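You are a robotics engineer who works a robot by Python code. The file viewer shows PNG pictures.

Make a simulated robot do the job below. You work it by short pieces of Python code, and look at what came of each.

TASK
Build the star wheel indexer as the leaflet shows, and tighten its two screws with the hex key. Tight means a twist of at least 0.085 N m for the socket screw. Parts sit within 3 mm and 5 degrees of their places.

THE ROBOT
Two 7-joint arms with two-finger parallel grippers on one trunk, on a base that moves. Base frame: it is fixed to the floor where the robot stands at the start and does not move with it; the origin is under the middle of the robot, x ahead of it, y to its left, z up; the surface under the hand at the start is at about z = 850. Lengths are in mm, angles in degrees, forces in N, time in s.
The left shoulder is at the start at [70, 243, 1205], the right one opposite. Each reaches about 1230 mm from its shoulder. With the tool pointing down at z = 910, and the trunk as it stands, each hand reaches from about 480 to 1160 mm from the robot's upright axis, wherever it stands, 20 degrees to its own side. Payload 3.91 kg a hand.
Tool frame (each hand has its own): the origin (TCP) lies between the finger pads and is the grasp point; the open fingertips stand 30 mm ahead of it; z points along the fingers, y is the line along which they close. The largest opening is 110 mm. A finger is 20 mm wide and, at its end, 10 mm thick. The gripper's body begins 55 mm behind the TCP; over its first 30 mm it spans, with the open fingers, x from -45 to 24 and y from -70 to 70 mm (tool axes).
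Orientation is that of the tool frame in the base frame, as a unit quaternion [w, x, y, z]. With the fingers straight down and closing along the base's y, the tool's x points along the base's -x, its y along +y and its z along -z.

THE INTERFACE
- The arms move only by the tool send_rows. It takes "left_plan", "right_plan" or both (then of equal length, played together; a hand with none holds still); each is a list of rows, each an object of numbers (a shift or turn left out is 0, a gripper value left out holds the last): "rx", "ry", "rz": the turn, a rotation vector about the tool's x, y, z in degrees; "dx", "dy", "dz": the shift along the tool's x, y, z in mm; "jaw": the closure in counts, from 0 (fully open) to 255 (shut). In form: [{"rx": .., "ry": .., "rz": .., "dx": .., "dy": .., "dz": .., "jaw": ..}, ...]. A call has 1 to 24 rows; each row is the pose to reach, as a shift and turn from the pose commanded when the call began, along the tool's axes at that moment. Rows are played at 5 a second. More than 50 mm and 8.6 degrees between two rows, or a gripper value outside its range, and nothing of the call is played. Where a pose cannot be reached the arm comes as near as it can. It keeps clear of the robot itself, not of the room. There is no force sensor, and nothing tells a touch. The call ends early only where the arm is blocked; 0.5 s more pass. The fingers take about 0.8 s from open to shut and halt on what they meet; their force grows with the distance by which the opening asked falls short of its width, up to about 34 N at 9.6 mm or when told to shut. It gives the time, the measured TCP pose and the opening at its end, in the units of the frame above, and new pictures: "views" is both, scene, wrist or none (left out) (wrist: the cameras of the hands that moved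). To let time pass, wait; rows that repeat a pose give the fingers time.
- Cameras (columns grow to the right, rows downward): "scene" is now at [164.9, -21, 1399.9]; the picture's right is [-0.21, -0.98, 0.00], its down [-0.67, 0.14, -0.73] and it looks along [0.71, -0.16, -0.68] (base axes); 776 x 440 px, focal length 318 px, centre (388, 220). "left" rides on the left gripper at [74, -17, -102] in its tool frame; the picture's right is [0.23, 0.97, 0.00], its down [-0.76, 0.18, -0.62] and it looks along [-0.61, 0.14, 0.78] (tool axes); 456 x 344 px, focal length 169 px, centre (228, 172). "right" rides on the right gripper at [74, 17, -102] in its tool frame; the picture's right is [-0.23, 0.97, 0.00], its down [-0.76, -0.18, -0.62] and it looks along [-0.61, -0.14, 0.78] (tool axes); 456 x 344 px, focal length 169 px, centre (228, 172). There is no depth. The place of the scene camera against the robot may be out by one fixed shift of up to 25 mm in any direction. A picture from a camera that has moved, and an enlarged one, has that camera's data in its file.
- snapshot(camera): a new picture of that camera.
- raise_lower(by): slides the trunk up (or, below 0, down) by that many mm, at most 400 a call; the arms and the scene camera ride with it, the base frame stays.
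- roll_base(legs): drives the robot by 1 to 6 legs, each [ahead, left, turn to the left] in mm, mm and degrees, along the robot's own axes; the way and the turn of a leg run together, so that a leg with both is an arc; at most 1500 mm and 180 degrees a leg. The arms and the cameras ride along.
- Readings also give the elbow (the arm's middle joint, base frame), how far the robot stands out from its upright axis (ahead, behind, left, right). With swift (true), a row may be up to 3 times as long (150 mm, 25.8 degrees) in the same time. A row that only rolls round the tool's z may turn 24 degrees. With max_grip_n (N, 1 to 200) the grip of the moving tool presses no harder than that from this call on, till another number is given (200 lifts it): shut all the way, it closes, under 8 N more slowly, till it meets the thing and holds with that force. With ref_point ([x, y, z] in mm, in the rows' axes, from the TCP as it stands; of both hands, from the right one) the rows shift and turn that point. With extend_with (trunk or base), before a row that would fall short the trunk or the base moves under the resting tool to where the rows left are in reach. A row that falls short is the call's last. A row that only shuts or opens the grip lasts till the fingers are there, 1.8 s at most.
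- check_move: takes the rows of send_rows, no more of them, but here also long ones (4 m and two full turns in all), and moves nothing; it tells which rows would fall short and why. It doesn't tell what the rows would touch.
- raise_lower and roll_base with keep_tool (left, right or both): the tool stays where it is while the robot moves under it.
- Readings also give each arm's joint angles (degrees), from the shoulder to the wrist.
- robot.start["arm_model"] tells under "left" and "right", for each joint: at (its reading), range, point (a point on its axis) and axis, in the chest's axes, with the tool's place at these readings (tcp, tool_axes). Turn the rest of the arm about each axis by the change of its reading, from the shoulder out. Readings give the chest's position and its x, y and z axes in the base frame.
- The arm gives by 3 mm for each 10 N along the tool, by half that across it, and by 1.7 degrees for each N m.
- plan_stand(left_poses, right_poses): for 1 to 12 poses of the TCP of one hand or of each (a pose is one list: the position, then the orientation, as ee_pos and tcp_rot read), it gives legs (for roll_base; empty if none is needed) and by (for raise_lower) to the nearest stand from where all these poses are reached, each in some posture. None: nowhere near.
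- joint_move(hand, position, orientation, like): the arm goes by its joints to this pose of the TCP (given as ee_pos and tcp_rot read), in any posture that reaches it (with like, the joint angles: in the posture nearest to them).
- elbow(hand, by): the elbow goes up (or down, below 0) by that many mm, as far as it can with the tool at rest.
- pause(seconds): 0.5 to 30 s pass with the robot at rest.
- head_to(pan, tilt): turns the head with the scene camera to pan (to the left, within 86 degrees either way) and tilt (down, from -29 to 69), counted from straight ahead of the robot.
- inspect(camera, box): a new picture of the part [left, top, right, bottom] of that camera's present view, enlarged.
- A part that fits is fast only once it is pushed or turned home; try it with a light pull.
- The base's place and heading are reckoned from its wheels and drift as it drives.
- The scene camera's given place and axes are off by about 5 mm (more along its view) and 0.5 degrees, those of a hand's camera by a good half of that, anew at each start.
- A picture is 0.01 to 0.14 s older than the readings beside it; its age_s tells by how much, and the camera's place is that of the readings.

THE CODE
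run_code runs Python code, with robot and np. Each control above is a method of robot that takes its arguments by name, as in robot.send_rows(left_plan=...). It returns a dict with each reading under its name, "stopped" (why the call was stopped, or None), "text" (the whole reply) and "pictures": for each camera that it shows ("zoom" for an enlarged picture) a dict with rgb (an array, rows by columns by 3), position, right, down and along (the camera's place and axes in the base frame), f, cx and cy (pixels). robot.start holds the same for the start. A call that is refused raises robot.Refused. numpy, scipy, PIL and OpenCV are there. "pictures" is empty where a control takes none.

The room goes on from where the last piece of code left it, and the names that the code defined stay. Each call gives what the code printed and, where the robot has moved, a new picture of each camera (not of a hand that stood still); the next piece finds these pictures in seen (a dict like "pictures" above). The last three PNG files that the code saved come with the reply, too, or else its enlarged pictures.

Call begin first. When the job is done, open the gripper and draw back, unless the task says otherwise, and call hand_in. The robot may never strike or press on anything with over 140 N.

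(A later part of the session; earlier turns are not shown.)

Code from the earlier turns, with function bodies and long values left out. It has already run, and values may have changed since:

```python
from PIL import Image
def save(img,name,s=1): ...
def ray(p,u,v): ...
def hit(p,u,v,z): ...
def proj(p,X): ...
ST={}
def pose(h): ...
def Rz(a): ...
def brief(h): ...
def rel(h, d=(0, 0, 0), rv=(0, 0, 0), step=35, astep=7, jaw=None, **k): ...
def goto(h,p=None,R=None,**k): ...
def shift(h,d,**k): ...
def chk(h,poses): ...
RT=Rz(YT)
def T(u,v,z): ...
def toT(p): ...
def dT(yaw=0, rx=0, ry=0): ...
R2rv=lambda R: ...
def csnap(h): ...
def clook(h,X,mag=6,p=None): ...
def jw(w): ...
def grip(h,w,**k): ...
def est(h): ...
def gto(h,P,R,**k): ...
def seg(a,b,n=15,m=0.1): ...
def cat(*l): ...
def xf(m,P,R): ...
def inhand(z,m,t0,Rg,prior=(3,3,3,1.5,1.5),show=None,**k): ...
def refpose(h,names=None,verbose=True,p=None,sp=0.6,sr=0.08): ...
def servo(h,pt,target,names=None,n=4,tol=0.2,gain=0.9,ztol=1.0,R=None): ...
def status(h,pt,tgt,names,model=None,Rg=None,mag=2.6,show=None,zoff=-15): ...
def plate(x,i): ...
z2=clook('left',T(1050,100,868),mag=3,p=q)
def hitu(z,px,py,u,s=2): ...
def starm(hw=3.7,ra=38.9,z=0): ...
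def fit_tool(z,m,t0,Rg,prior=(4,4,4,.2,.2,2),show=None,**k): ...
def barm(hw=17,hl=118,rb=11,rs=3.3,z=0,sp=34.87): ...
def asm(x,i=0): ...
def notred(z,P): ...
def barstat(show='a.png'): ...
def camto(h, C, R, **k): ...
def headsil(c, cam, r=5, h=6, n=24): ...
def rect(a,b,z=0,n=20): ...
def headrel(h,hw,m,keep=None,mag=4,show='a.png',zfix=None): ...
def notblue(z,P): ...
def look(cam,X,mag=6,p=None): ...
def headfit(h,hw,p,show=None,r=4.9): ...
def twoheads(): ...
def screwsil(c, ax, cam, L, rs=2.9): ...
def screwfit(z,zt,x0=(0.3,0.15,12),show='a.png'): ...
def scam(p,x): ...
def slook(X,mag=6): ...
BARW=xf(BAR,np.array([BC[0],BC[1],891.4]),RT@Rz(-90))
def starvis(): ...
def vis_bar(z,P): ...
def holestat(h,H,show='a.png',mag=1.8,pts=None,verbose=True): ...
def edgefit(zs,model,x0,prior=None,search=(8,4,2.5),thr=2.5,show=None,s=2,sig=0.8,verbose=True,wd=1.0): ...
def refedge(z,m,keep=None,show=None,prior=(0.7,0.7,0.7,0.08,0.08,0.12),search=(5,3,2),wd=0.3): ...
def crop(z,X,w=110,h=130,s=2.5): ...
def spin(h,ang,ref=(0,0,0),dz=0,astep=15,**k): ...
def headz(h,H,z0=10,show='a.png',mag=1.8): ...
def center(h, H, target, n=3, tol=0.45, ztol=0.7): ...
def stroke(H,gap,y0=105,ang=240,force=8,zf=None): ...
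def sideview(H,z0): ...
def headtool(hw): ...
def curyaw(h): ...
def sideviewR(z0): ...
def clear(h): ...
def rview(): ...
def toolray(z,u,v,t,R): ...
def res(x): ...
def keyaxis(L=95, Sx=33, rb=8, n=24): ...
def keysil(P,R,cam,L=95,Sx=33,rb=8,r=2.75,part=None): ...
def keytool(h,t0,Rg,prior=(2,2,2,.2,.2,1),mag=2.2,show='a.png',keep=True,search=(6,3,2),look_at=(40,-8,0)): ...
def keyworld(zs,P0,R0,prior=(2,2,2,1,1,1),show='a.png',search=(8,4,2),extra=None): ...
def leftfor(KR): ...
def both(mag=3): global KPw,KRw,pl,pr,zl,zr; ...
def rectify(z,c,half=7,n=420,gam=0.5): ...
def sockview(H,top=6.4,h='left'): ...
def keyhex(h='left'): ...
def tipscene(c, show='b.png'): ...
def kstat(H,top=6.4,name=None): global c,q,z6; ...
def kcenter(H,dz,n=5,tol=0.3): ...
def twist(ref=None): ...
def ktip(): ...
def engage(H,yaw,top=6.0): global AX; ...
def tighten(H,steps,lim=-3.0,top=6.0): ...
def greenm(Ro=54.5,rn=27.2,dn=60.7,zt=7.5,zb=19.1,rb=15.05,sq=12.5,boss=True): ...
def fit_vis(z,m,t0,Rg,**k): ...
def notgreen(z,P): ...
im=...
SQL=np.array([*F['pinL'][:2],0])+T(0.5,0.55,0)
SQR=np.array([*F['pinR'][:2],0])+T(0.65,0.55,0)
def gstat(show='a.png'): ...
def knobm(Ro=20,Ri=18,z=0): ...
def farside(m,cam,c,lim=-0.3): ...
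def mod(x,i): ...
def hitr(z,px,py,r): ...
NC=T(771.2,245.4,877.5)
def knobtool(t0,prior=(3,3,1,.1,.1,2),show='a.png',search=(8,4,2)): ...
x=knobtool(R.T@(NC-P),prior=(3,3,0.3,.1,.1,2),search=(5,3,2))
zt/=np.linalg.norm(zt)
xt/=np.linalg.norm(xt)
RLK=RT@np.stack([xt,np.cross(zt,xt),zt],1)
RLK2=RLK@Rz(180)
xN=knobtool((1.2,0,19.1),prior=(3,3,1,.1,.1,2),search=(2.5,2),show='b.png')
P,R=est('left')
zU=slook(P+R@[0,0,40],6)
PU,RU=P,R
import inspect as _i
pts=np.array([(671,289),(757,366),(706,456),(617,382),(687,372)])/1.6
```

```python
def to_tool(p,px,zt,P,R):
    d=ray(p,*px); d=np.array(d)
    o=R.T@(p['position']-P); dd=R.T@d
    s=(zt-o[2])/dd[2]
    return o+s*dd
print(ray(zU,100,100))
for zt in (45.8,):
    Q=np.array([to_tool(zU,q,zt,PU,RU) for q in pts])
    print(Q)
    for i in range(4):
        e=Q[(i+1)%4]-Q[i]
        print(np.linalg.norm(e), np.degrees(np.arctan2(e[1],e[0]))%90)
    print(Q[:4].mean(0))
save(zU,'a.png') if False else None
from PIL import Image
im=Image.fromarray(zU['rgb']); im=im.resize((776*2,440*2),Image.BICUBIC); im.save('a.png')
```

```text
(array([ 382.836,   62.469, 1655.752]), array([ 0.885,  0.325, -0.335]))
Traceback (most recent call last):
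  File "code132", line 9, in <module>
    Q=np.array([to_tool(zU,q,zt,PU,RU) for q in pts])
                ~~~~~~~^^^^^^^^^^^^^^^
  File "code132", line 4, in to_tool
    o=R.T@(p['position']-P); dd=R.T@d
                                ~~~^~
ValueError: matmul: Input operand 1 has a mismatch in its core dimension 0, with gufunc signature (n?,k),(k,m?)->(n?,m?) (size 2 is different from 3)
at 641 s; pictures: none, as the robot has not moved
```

```python
def to_tool(p,px,zt,P,R):
    o,d=ray(p,*px)
    o=R.T@(o-P); dd=R.T@d
    s=(zt-o[2])/dd[2]
    return o+s*dd
for zt in (45.8,):
    Q=np.array([to_tool(zU,q,zt,PU,RU) for q in pts])
    print(Q)
    for i in range(4):
        e=Q[(i+1)%4]-Q[i]
        print(np.linalg.norm(e), np.degrees(np.arctan2(e[1],e[0]))%90)
    print(Q[:4].mean(0))
from PIL import Image
im=Image.fromarray(zU['rgb']); im=im.resize((776*2,440*2),Image.BICUBIC); im.save('a.png')
```

```text
[[-5.619  5.381 45.8  ]
 [ 5.603 11.776 45.8  ]
 [12.027  0.869 45.8  ]
 [ 0.79  -5.68  45.8  ]
 [ 2.964  3.004 45.8  ]]
12.91621443909718 29.678711656232743
12.657876269334981 30.497302409487403
13.006241606321996 30.236841533475484
12.783605819772289 30.088493703416745
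[ 3.2    3.086 45.8  ]
at 641 s; pictures: a.png
```

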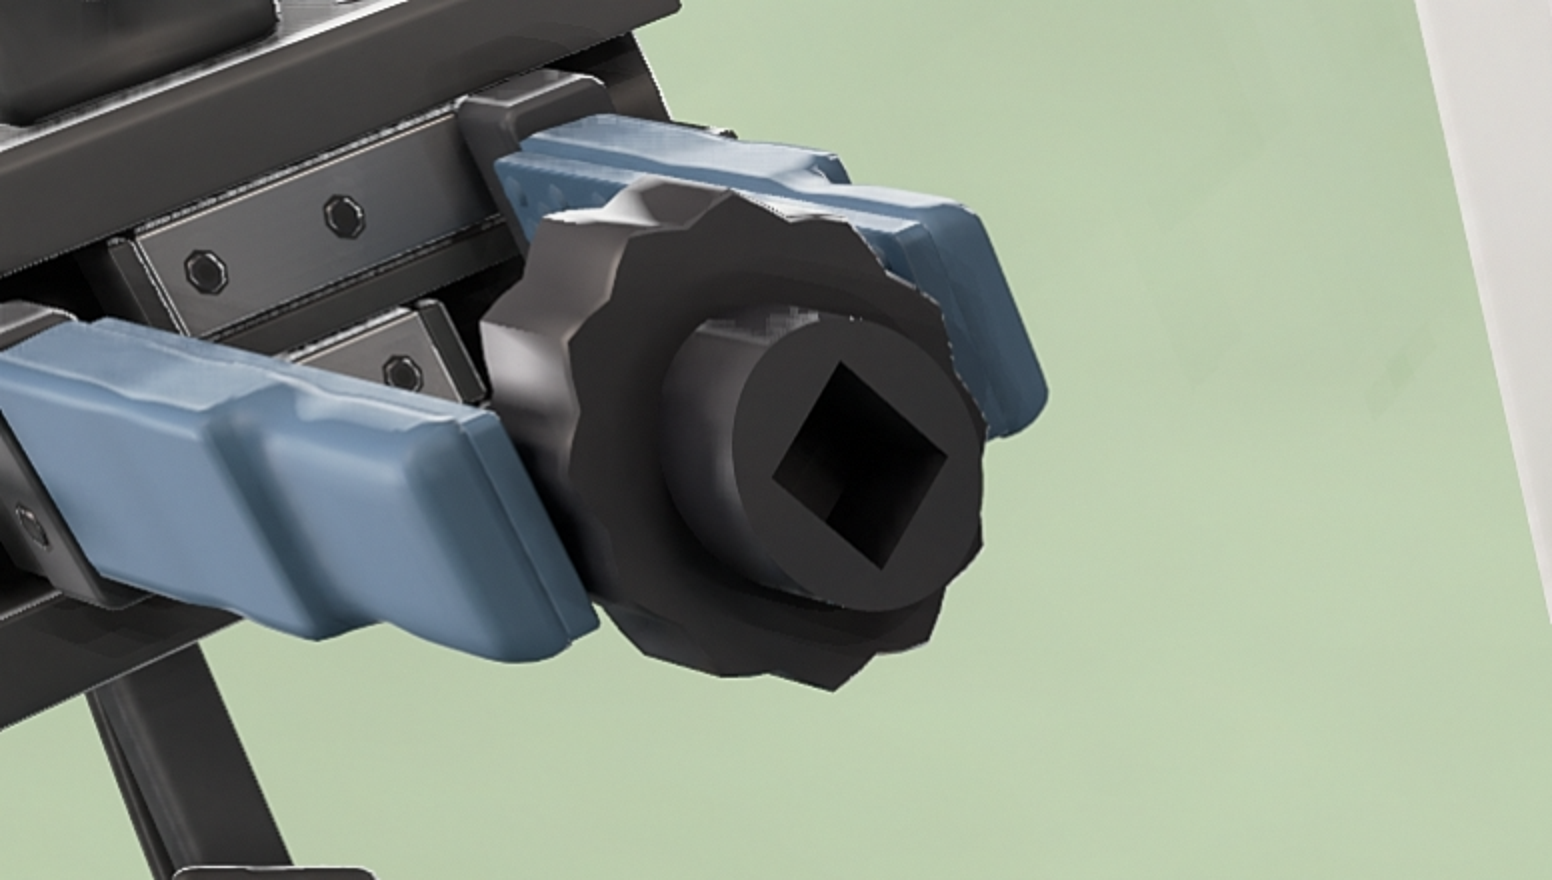

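```python
e=np.array([np.cos(np.radians(30.1)),np.sin(np.radians(30.1)),0])
for yaw in (30,-60,-150,120):
    d=RT.T@(dT(yaw)@e) if RT.shape==(3,3) else None
    print(yaw, np.degrees(np.arctan2(d[1],d[0]))%90)
print(toT(SQR), toT(SQL))
print(brief('left') if True else '')
```

```text
30 89.9
-60 89.9
-150 89.89999999999999
120 89.89999999999998
[1080.085   94.573    0.   ] [1079.952  164.293    0.   ]
left t=641.4 p=[ 798.2  189.7 1479.6] rpy=[178.43 -81.2   44.  ] w=42.6 q=[40.2, 51.9, -30.1, 121.8, 164.2, -74.6, -64.0] el=[676.2, 692.4, 1232.9]
at 641 s; pictures: none, as the robot has not moved
```

```python
r=goto('left',T(780,330,1380),dT(-127),step=20,astep=6)
print(brief('left'))
for yaw in (30,-60):
    print(yaw, chk('left',[(T(900,250,1250),dT(yaw)),(T(1060,120,1100),dT(yaw)),(T(1080,95,980),dT(yaw)),(T(1080,95,935),dT(yaw))]))
```

```text
left t=645.3 p=[ 824.9  180.7 1381.5] rpy=[   0.07   -0.15 -137.65] w=42.6 q=[83.8, 53.0, -69.7, 132.0, 97.3, -103.5, -47.9] el=[777.7, 672.0, 1450.8]
every row is in reach
30 {'stopped': None, 'text': 'every row is in reach', 'every row is in reach': '', 'pictures': {}}
every row is in reach
-60 {'stopped': None, 'text': 'every row is in reach', 'every row is in reach': '', 'pictures': {}}
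at 645 s; pictures: scene, left
```

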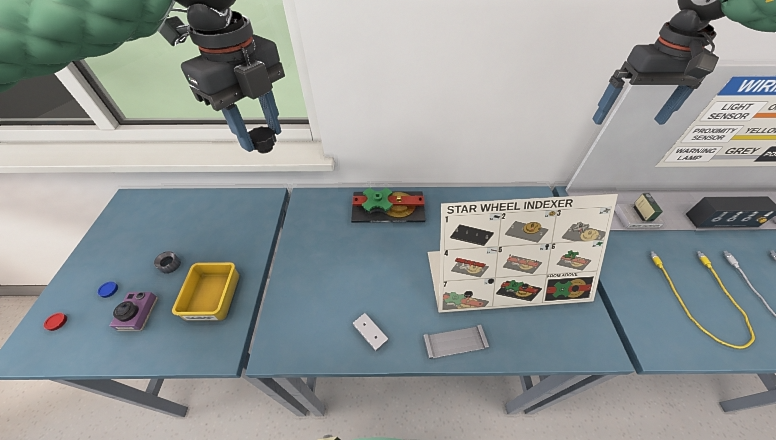

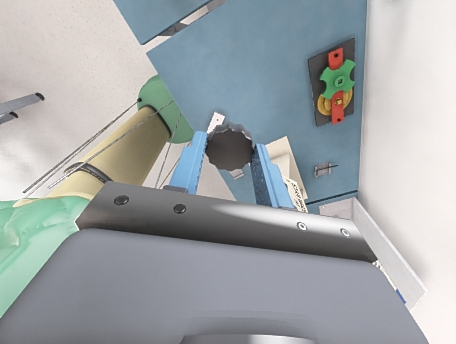

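```python
goto('left',T(880,260,1280),dT(-50),step=30,astep=8)
goto('left',T(1040,150,1120),dT(30),step=30,astep=8)
print(brief('left'), clear('left'))
gto('left',T(1085,100,1005),dT(30),step=25)
print(brief('left'), clear('left'))
p=csnap('left')
z=clook('left',T(1079,110,895),2.0,p); save(z,'a.png')
```

```text
left forearm axis to leaflet top 303.0 at 0.0 from wrist; elbow [ 767.  582. 1302.] tcp [1041.9  151.3 1120.4] q [69.4, 24.8, -77.5, 89.5, 71.0, -92.7, 92.7]
left t=650.5 p=[1052.   -41.1 1120.4] rpy=[ 0.02  0.11 19.81] w=42.6 q=[69.4, 24.8, -77.5, 89.5, 71.0, -92.7, 92.7] el=[860.4, 432.7, 1302.3] 303.3463481804095
at [1084.9    98.43 1004.43] err [-0.1  -1.57 -0.57] rot [-0.04  0.08  0.19] w 42.6
left forearm axis to leaflet top 249.0 at 59.0 from wrist; elbow [ 770.  500. 1257.] tcp [1084.9   98.  1005.1] q [65.3, 15.9, -80.3, 73.7, 66.3, -85.2, 87.1]
left t=652.1 p=[1084.6 -101.4 1005.1] rpy=[ 0.02  0.11 19.7 ] w=42.6 q=[65.3, 15.9, -80.3, 73.7, 66.3, -85.2, 87.1] el=[848.5, 351.4, 1257.2] 249.49553603626603
Traceback (most recent call last):
  File "code136", line 8, in <module>
    z=clook('left',T(1079,110,895),2.0,p); save(z,'a.png')
                                           ~~~~^^^^^^^^^^^
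  File "code1", line 4, in save
    im=Image.fromarray(img)
AttributeError: 'dict' object has no attribute '__array_interface__'
at 652 s; pictures: scene, left, 2116_zoom.png
```

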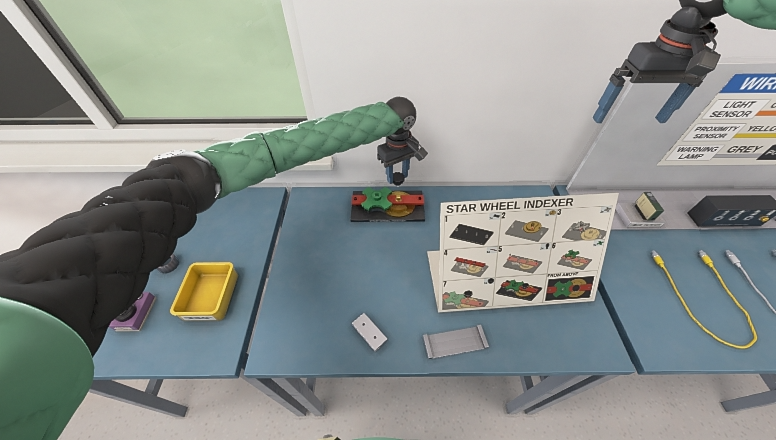

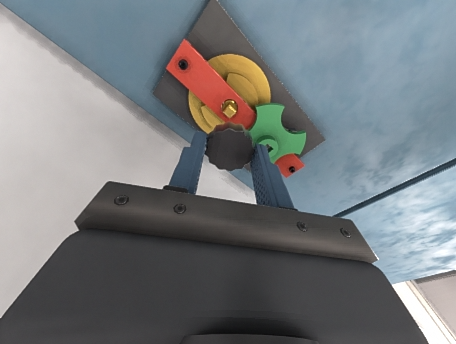

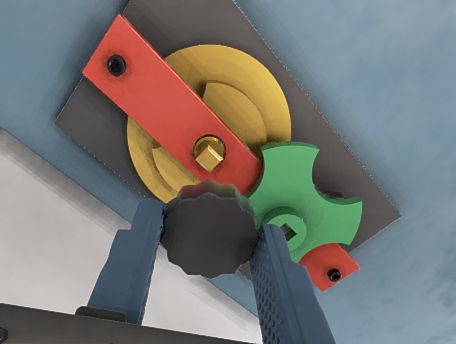

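```python
print(xN)
xN2=knobtool(xN,search=(2.5,2),show='c.png')
print(xN2)
p=csnap('left')
z=clook('left',T(1080,94.6,900),6,p); zSq=z
im=Image.fromarray(z['rgb']).resize((456*3,344*3),Image.BICUBIC); im.save('a.png')
z2=clook('left',T(1079,120,892),1.8,p)
res=refedge(z2,BARW,notgreen,show='b.png'); print(res)
```

```text
[ 1.067 -0.032 19.267  0.038  0.027 -0.05 ]
Traceback (most recent call last):
  File "code137", line 3, in <module>
    xN2=knobtool(xN,search=(2.5,2),show='c.png')
  File "code128", line 8, in knobtool
    p=csnap('left'); z=clook('left',p['P']+p['R']@(np.array(t0)+[3,0,5]),4,p)
                                                   ~~~~~~~~~~~~^~~~~~~~
ValueError: operands could not be broadcast together with shapes (6,) (3,)
at 652 s; pictures: none, as the robot has not moved
```

```python
xN2=knobtool(xN[:3],search=(2.5,2),show='c.png')
print(xN2)
p=csnap('left')
z=clook('left',T(1080,94.6,900),6,p); zSq=z
im=Image.fromarray(z['rgb']).resize((456*3,344*3),Image.BICUBIC); im.save('a.png')
z2=clook('left',T(1079,120,892),1.8,p)
res=refedge(z2,BARW,notgreen,show='b.png'); print(res)
```

```text
edgefit n 75 med|r| 0.24 inl 0.93
knob top in tool [ 1.    0.01 19.6   0.07  0.   -0.07]
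[ 0.995  0.015 19.603  0.07   0.003 -0.075]
{'position': array([1020.876, -143.688, 1110.603]), 'right': array([-0.542,  0.84 , -0.002]), 'down': array([0.658, 0.426, 0.622]), 'along': array([ 0.523,  0.336, -0.783]), 'f': 305.0, 'cx': 200.1, 'cy': 261.2, 'age_s': 0.026, 'rgb': array([[[123, 151, 166],
        [120, 149, 165],
        [122, 150, 166],
        ...,
        [154, 180, 194],
        [154, 181, 195],
        [154, 180, 194]],

       [[120, 148, 165],
        [121, 150, 166],
        [123, 151, 167],
        ...,
        [154, 180, 194],
        [156, 182, 196],
        [153, 178, 193]],

       [[121, 148, 167],
        [121, 148, 166],
        [122, 151, 166],
        ...,
        [155, 181, 194],
        [155, 180, 195],
        [155, 181, 196]],

       ...,

       [[ 73,  70,  68],
        [ 71,  67,  65],
        [ 71,  68,  66],
        ...,
        [174, 199, 213],
        [173, 197, 211],
        [173, 198, 211]],

       [[ 74,  71,  68],
        [ 72,  69,  66],
        [ 75,  71,  70],
        ...,
        [169, 195, 209],
        [171, 196, 210],
        [174, 199, 213]],

       [[ 86,  84,  81],
        [ 86,  84,  80],
        [ 86,  82,  80],
        ...,
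        [168, 195, 210],
        [171, 197, 211],
        [174, 200, 213]]], shape=(344, 456, 3), dtype=uint8), 'cam': 'left', 'box': [117, 27, 370, 218], 'P': array([1085.841, -100.483, 1004.912]), 'R': array([[-0.941, -0.338, -0.001],
       [-0.338,  0.941, -0.   ],
       [ 0.001,  0.   , -1.   ]]), 'h': 'left', 'raw': {'position': array([1022.1, -141. , 1107.3]), 'right': array([-0.542,  0.841, -0.001]), 'down': array([0.658, 0.424, 0.622]), 'along': array([ 0.523,  0.337, -0.783])}, 'corr': array([ 1.168,  0.448,  0.48 , -0.004, -0.033, -0.056]), 'n': 113}
at 652 s; pictures: c.png, a.png, b.png
```

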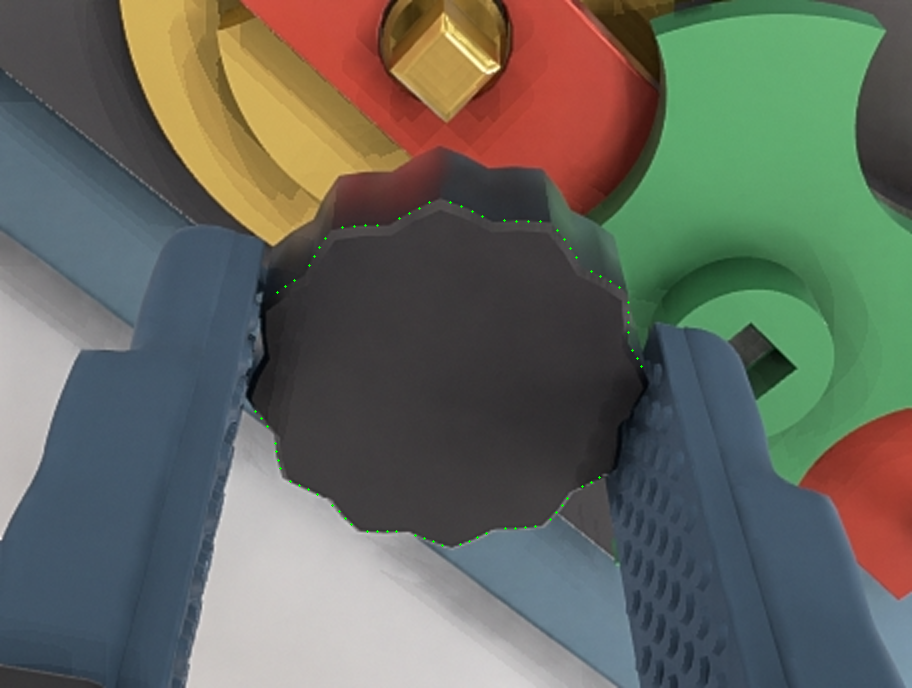

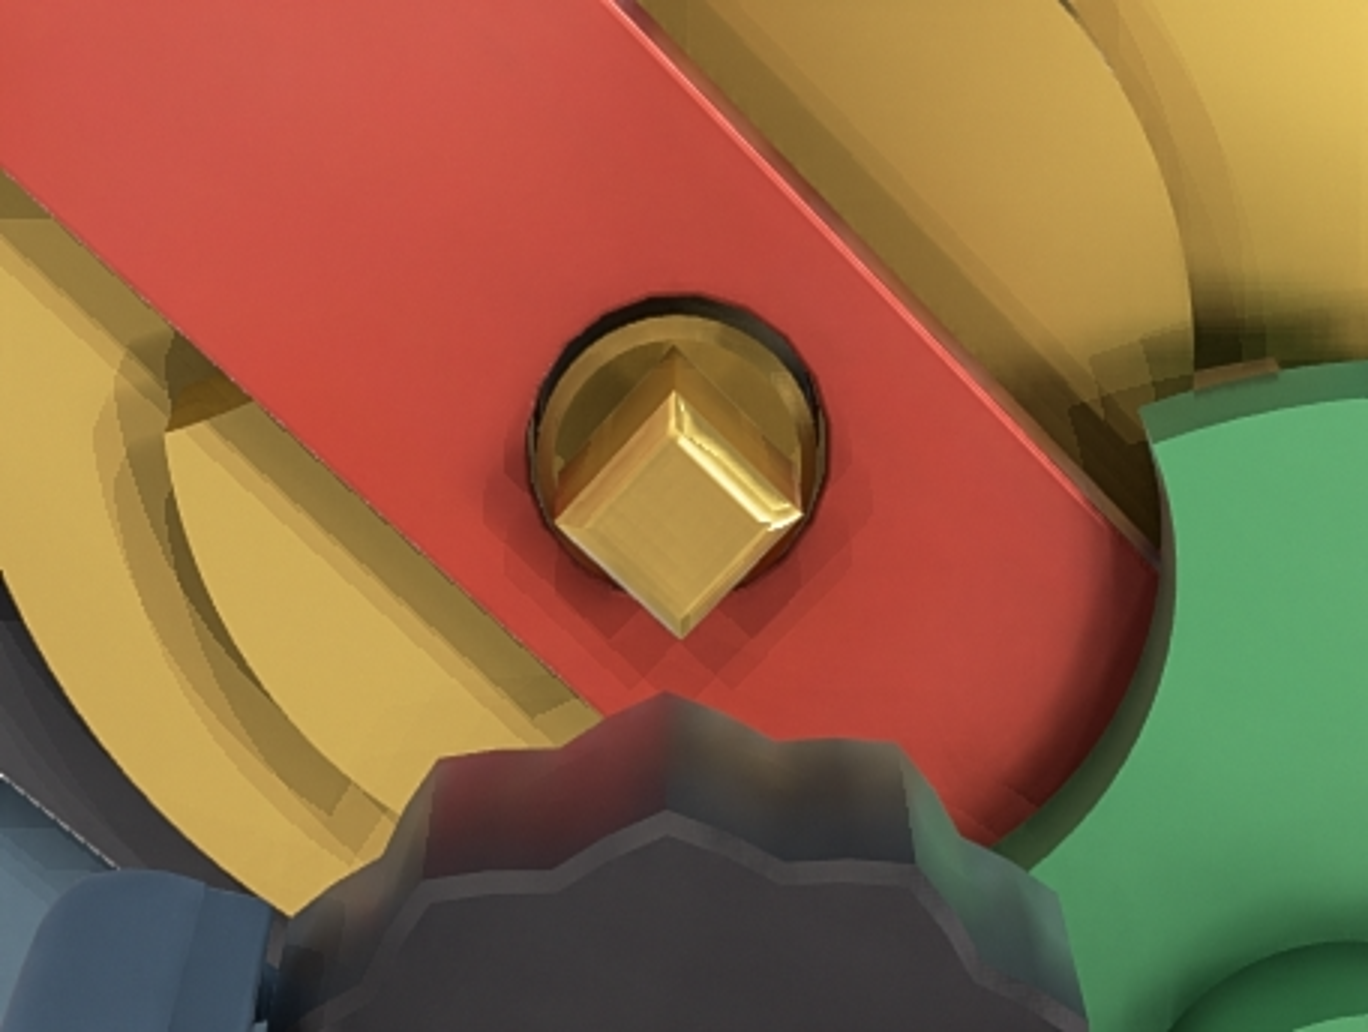

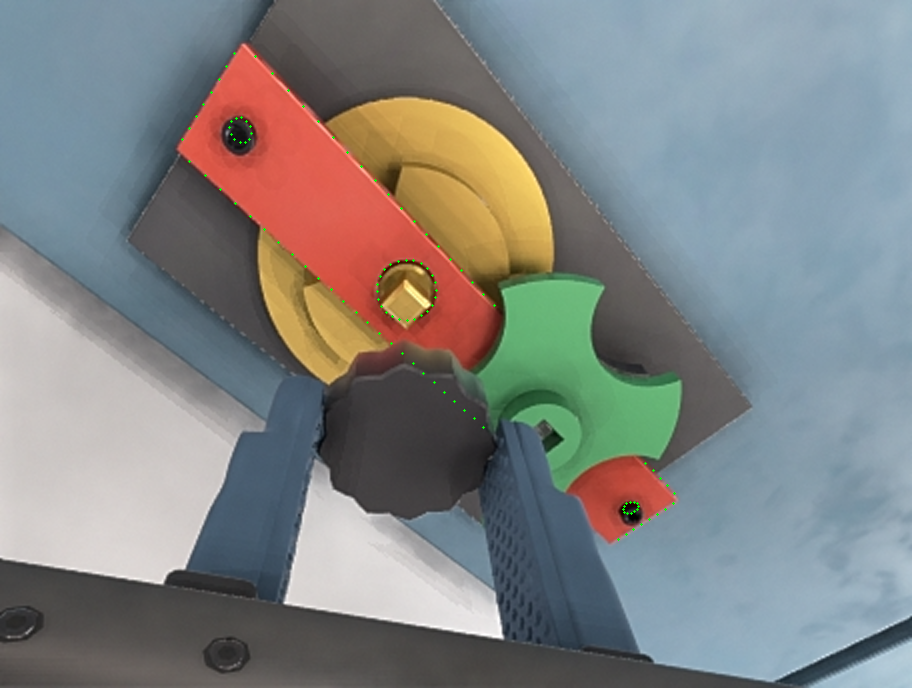

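```python
print(z2['P'],res['P'],toT(z2['P']),toT(res['P']))
cs=np.array([(555,523),(674,392),(803,514),(682,638)])/3-1/3
def corr_pic(zz,zref,res):
    Rc=res['R']@zref['R'].T
    q=dict(zz)
    q['position']=res['P']+Rc@(zz['position']-zref['P'])
    for k in ('right','down','along'): q[k]=Rc@zz[k]
    q['P']=res['P'];q['R']=res['R']
    return q
zc=corr_pic(zSq,z2,res)
for zz in (899.5,900.5,901.5):
    Q=np.array([toT(hit(zc,*c,zz)) for c in cs])
    print(zz,Q.mean(0),[ (round(np.linalg.norm(Q[(i+1)%4]-Q[i]),2),round((np.degrees(np.arctan2(*(Q[(i+1)%4]-Q[i])[[1,0]]))+45)%90-45,1)) for i in range(4)])
print(toT(SQR))
KB=np.array([1.03,0,45.9])
def kstat(show=None):
    p=csnap('left')
    z=clook('left',T(1079,120,892),1.8,p)
    r=refedge(z,BARW,notgreen,show=show)
    b=toT(r['P']+r['R']@KB); b0=toT(z['P']+z['R']@KB)
    e_=RT.T@(r['R']@e); yaw=(np.degrees(np.arctan2(e_[1],e_[0]))+45)%90-45
    print('knob bottom',b,'raw',b0,'err',(b-toT(SQR))[:2],'yaw',round(yaw,2),'corr',r['corr'],'n',r['n'])
    return b,r
b,_=kstat()
```

```text
[1084.673 -100.93  1004.432] [1085.841 -100.483 1004.912] [1084.903   98.426 1004.432] [1085.97    99.079 1004.912]
899.5 [1081.091   95.238  899.5  ] [(np.float64(11.98), np.float64(0.4)), (np.float64(12.08), np.float64(1.0)), (np.float64(12.01), np.float64(-0.2)), (np.float64(11.96), np.float64(0.8))]
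900.5 [1080.849   94.999  900.5  ] [(np.float64(11.92), np.float64(0.4)), (np.float64(12.02), np.float64(1.0)), (np.float64(11.95), np.float64(-0.2)), (np.float64(11.9), np.float64(0.8))]
901.5 [1080.607   94.76   901.5  ] [(np.float64(11.87), np.float64(0.4)), (np.float64(11.96), np.float64(1.0)), (np.float64(11.9), np.float64(-0.2)), (np.float64(11.85), np.float64(0.8))]
[1080.085   94.573    0.   ]
knob bottom [1085.032   98.542  959.015] raw [1083.95    97.877  958.534] err [4.947 3.969] yaw 0.14 corr [ 1.161  0.445  0.482 -0.004 -0.033 -0.055] n 113
at 652 s; pictures: 2125_zoom.png
```

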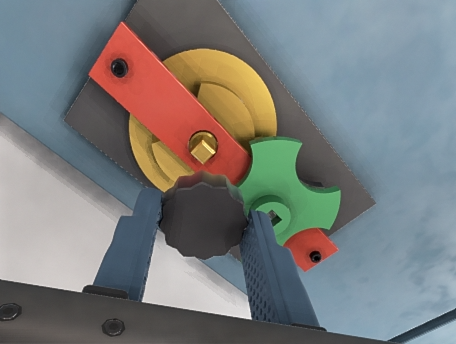

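```python
TG=np.array([1080.45,94.75])
shift('left',T(TG[0]-b[0],TG[1]-b[1],-25),step=15)
b,_=kstat()
shift('left',T(0,0,912-b[2]),step=10)
b,_=kstat('b.png')
print(b[:2]-TG)
```

```text
knob bottom [1080.08    94.715  934.339] raw [1079.651   94.443  934.091] err [-0.005  0.141] yaw 0.13 corr [ 0.464  0.186  0.248 -0.001 -0.01  -0.051] n 110
knob bottom [1080.054   95.602  913.61 ] raw [1079.363   95.345  913.537] err [-0.031  1.028] yaw 0.1 corr [ 0.718  0.125  0.073  0.001 -0.01  -0.044] n 108
[-0.396  0.852]
at 654 s; pictures: scene, left, b.png
```

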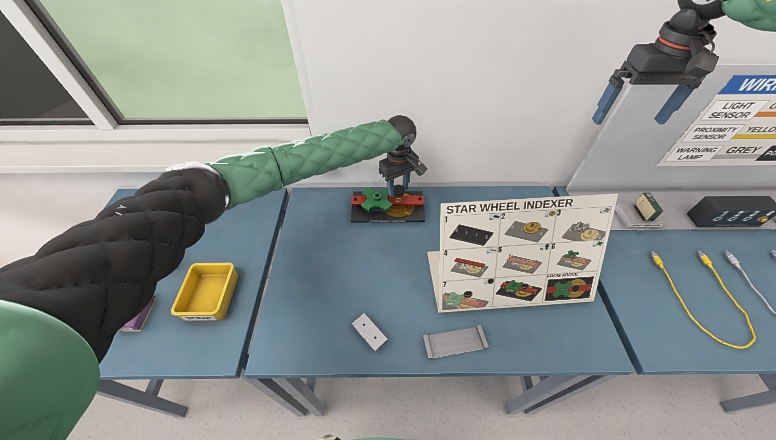

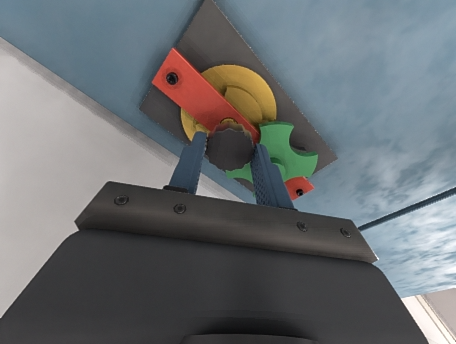

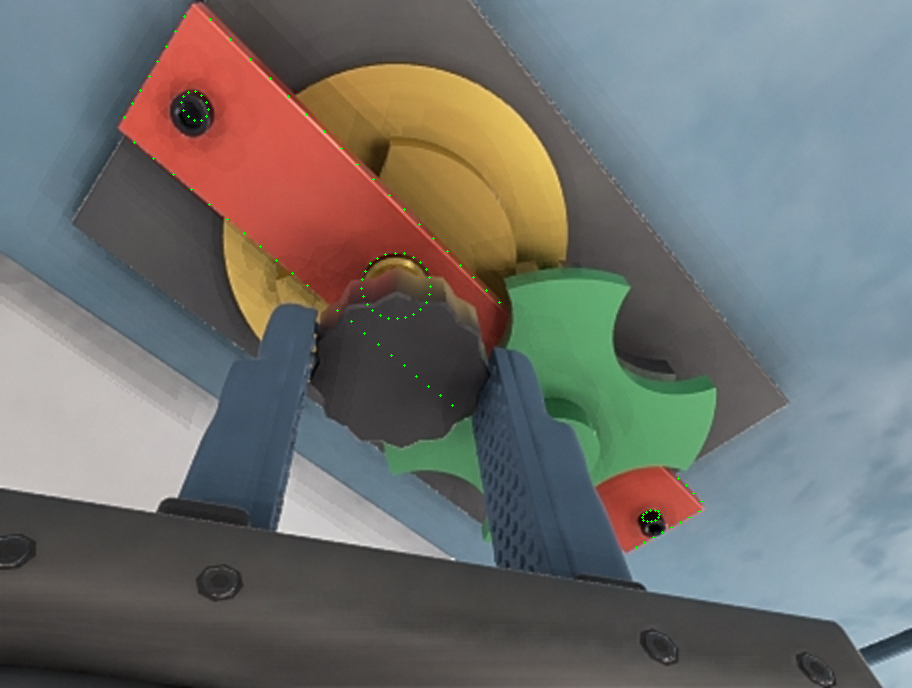

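```python
shift('left',T(0.2,-0.35,-7),step=4)
b,_=kstat(); print(b[:2]-TG)
zc_=b[2]
for i in range(3):
    shift('left',T(0,0,-2.5),step=3); zc_-=2.5
    b,_=kstat(); print(round(zc_,1),b[:2]-TG, pose('left')[0] if False else '')
x=knobtool(xN[:3],search=(2.5,2),show='c.png')
```

```text
knob bottom [1080.443   95.393  905.029] raw [1079.816   94.394  905.036] err [0.358 0.82 ] yaw 0.1 corr [ 0.79   0.853 -0.007 -0.015 -0.016 -0.021] n 103
[-0.007  0.643]
knob bottom [1080.668   94.991  903.233] raw [1080.168   93.989  902.909] err [0.582 0.418] yaw 0.09 corr [ 0.666  0.874  0.324 -0.022 -0.018 -0.034] n 103
902.5 [0.218 0.241] 
knob bottom [1079.875   94.664  900.558] raw [1079.431   93.618  900.368] err [-0.21   0.091] yaw 0.12 corr [ 0.62   0.929  0.19  -0.019 -0.016 -0.004] n 100
900.0 [-0.575 -0.086] 
knob bottom [1079.776   94.706  898.17 ] raw [1079.586   93.741  898.229] err [-0.309  0.133] yaw 0.12 corr [ 0.359  0.899 -0.059 -0.016 -0.01  -0.001] n 99
897.5 [-0.674 -0.044] 
edgefit n 76 med|r| 0.27 inl 0.92
knob top in tool [ 0.94  0.05 19.8   0.01  0.07 -0.08]
at 656 s; pictures: scene, left, c.png
```

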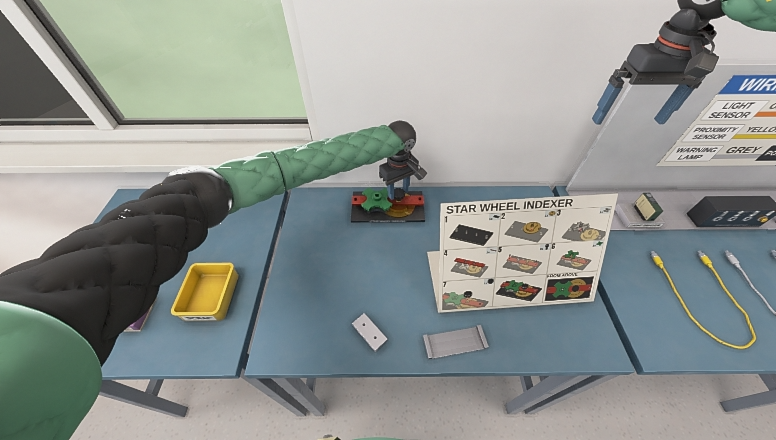

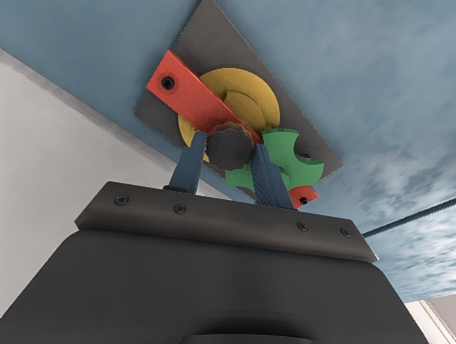

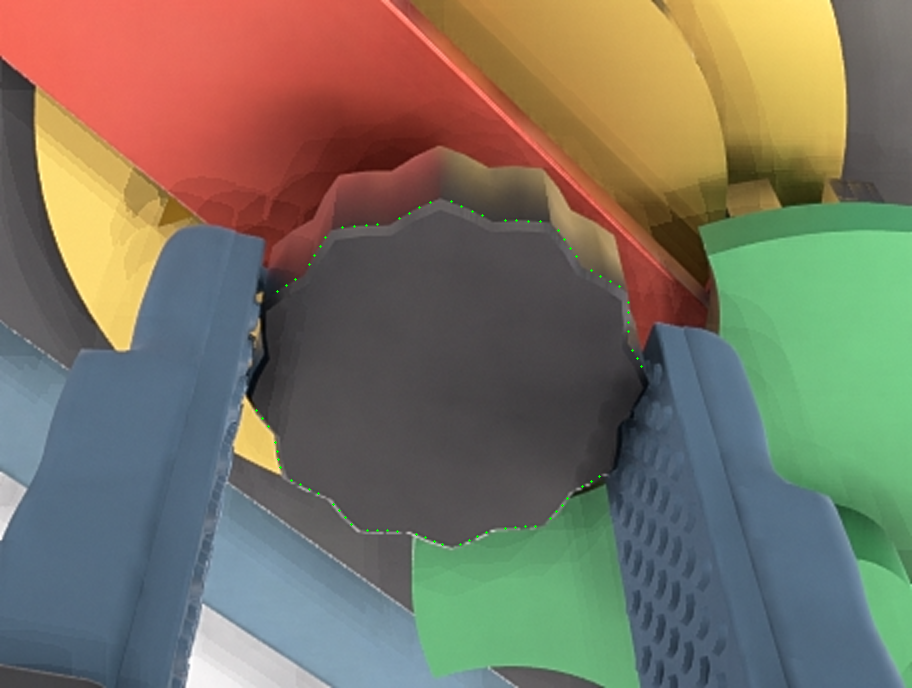

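```python
for i in range(5):
    shift('left',T(0,0,-2.3),step=3); zc_-=2.3
    b,_=kstat(); print(round(zc_,1),'lag',round(b[2]-zc_,2))
    if b[2]-zc_>4.0: break
x=knobtool(xN[:3],search=(2.5,2),show='c.png')
z=slook(T(1080,110,900),6); Image.fromarray(z['rgb']).resize((776*2,440*2),Image.BICUBIC).save('a.png')
```

```text
knob bottom [1079.87    94.814  895.708] raw [1078.796   94.246  895.573] err [-0.215  0.241] yaw 0.12 corr [ 1.151  0.362  0.136  0.002 -0.011 -0.018] n 99
895.2 lag 0.48
knob bottom [1080.391   94.589  893.483] raw [1079.454   93.564  893.649] err [0.306 0.015] yaw 0.13 corr [ 1.1    0.833 -0.166 -0.001 -0.011 -0.017] n 93
892.9 lag 0.55
knob bottom [1079.8     94.783  893.058] raw [1078.832   93.971  893.21 ] err [-0.285  0.21 ] yaw 0.12 corr [ 1.093  0.622 -0.152  0.004 -0.008 -0.016] n 95
890.6 lag 2.43
knob bottom [1079.802   94.82   893.107] raw [1078.862   93.988  893.25 ] err [-0.284  0.247] yaw 0.11 corr [ 1.068  0.648 -0.143  0.003 -0.008 -0.013] n 95
888.3 lag 4.78
edgefit n 75 med|r| 0.3 inl 0.96
knob top in tool [ 1.08  0.05 19.51 -0.01  0.09 -0.26]
at 658 s; pictures: scene, left, c.png, a.png
```

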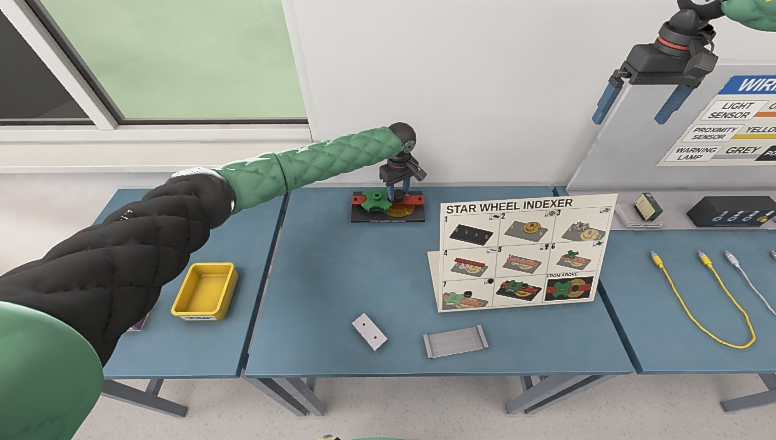

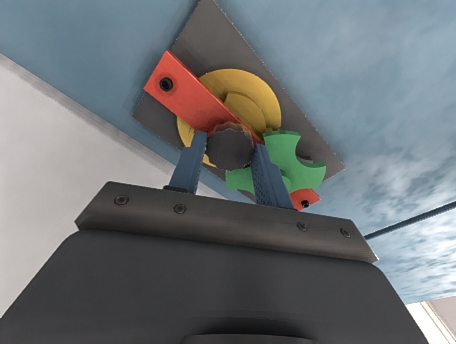

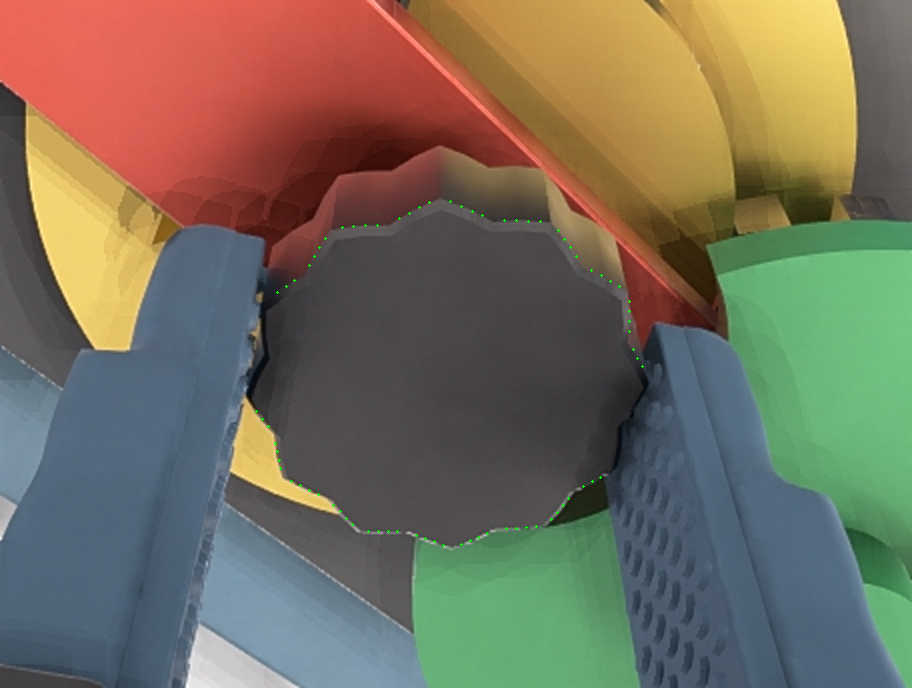

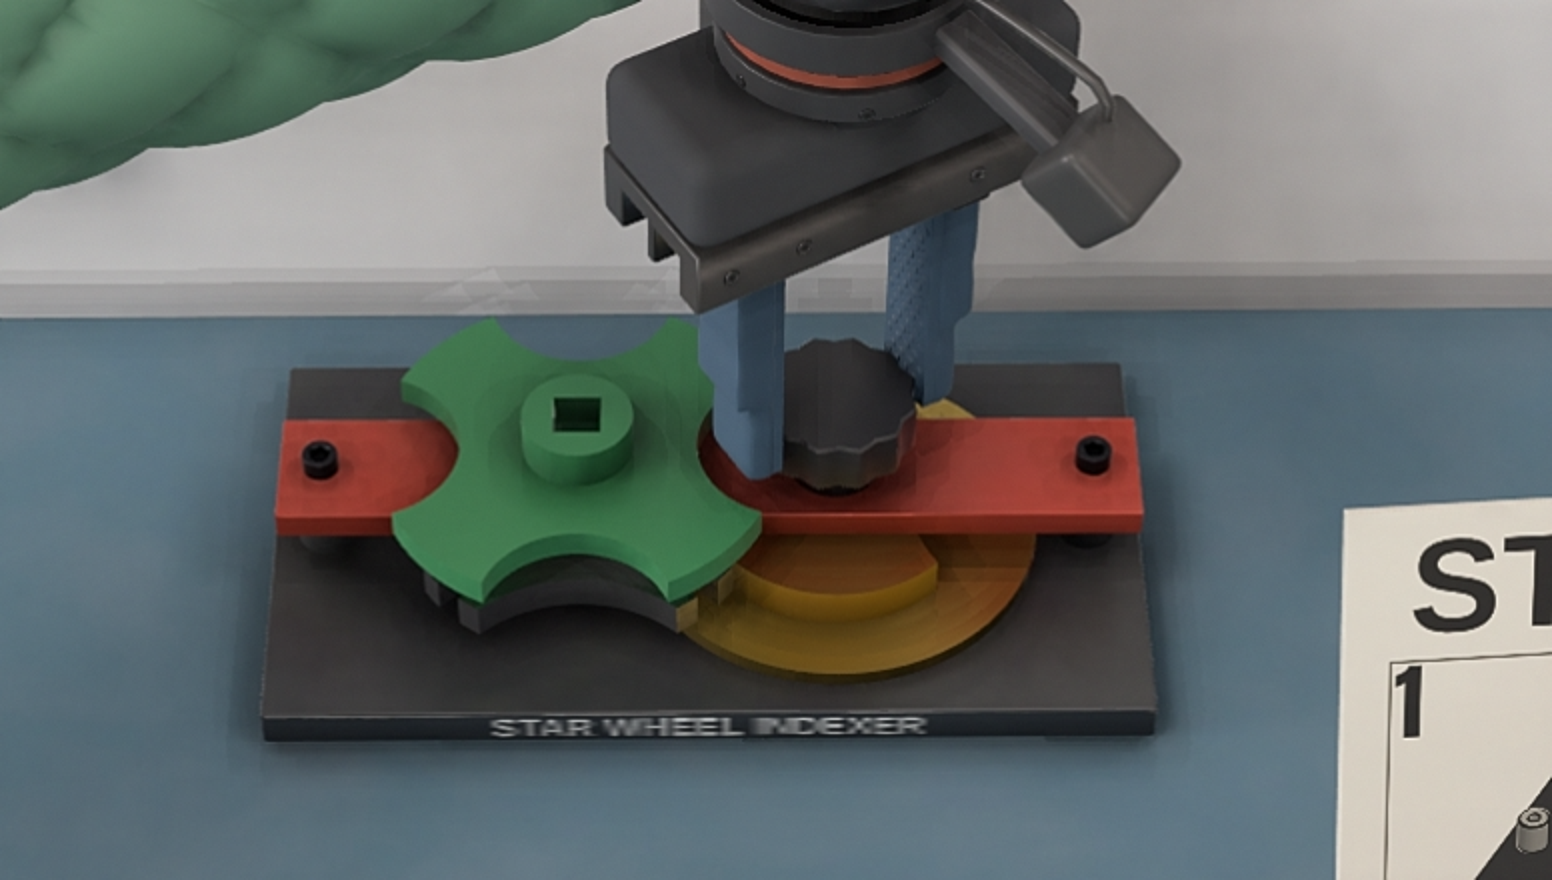

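```python
shift('left',T(0,0,3.8),step=3)
b,_=kstat()
grip('left',56)
print(brief('left'))
shift('left',T(0,0,12),step=6)
shift('left',T(0,0,60),step=20)
p=csnap('left')
z=clook('left',T(1079,120,892),2.0,p); Image.fromarray(z['rgb']).resize((456*3,344*3),Image.BICUBIC).save('b.png')
z=slook(T(1080,125,890),6); Image.fromarray(z['rgb']).resize((776*2,440*2),Image.BICUBIC).save('a.png')
```

```text
knob bottom [1079.738   94.769  893.137] raw [1078.403   93.737  893.257] err [-0.347  0.196] yaw 0.02 corr [ 1.49   0.773 -0.12   0.006 -0.012 -0.035] n 93
left t=659.8 p=[1077.4 -102.5  938. ] rpy=[-0.09  0.13 19.58] w=56.3 q=[62.4, 14.2, -82.6, 69.3, 64.5, -80.2, 85.8] el=[840.0, 336.4, 1231.4]
at 662 s; pictures: scene, left, b.png, a.png
```

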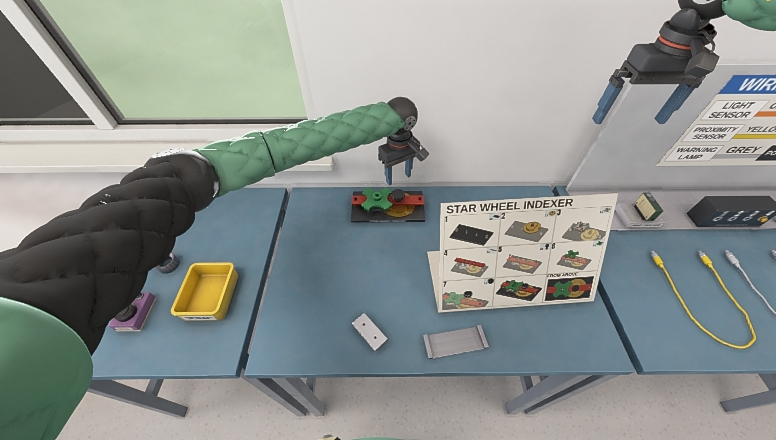

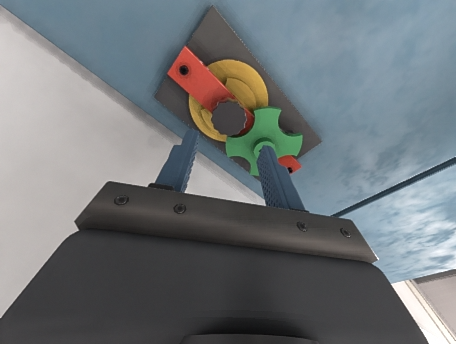

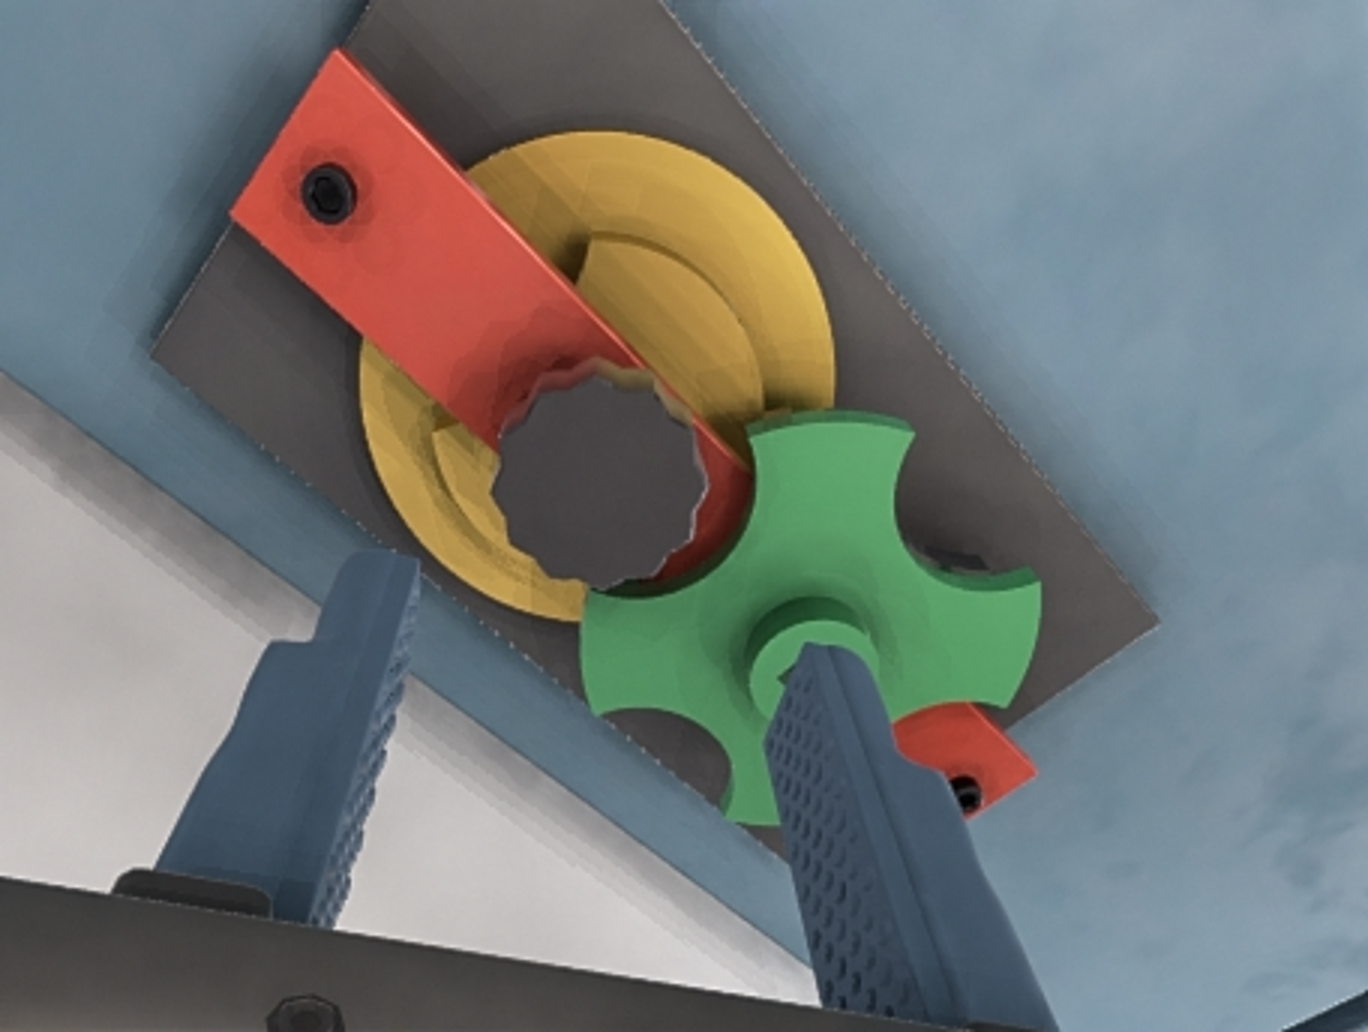

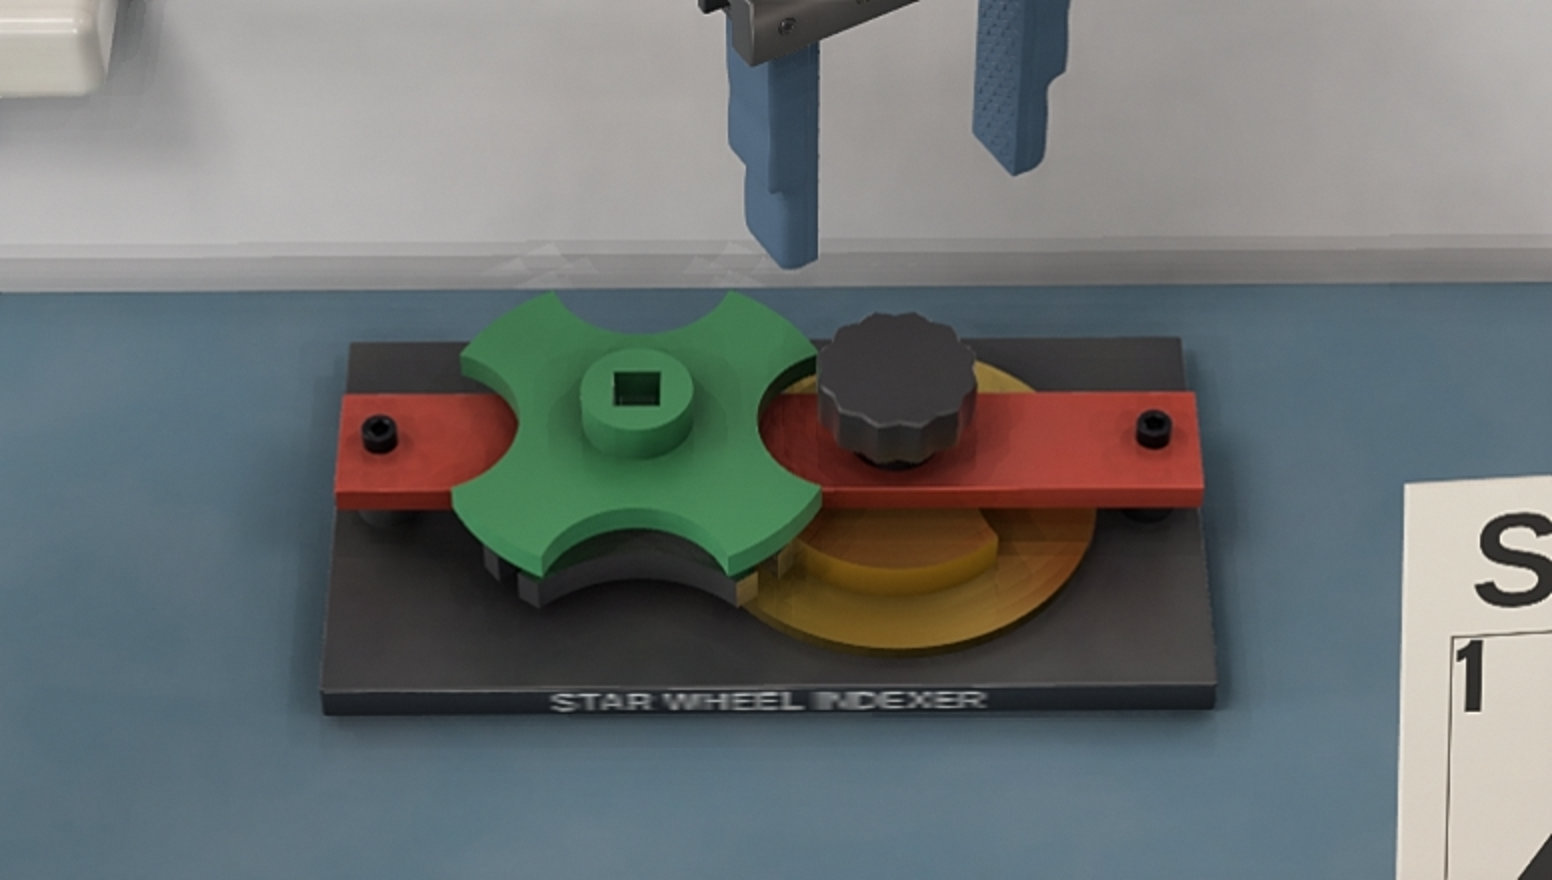

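```python
grip('left',110)
goto('left',T(1040,150,1130),dT(10),step=30,astep=8)
pk=csnap('left')
goto('left',T(880,300,1280),dT(0),step=30,astep=8)
print(brief('left')); print(brief('right'))
z=robot.inspect(camera='scene',box=[430,250,610,320])['pictures']['zoom']; Image.fromarray(z['rgb']).resize((z['rgb'].shape[1]*2,z['rgb'].shape[0]*2),Image.BICUBIC).save('a.png')
z=robot.inspect(camera='scene',box=[430,190,625,280])['pictures']['zoom']; Image.fromarray(z['rgb']).resize((z['rgb'].shape[1]*2,z['rgb'].shape[0]*2),Image.BICUBIC).save('b.png')
z=slook(T(1080,125,890),6); Image.fromarray(z['rgb']).resize((776*2,440*2),Image.BICUBIC).save('c.png')
```

```text
left t=666.3 p=[ 917.8  137.1 1279.8] rpy=[ -0.01   0.11 -10.55] w=110.1 q=[75.2, 46.7, -72.4, 120.1, 84.1, -100.6, 71.4] el=[801.9, 622.6, 1384.9]
right t=666.3 p=[ 823.3 -489.7 1330.9] rpy=[  0.19   0.48 -10.67] w=109.9 q=[122.7, 71.3, -123.2, 111.6, -81.4, 84.5, -143.0] el=[352.2, -670.7, 1569.1]
at 666 s; pictures: scene, left, a.png, b.png, c.png
```

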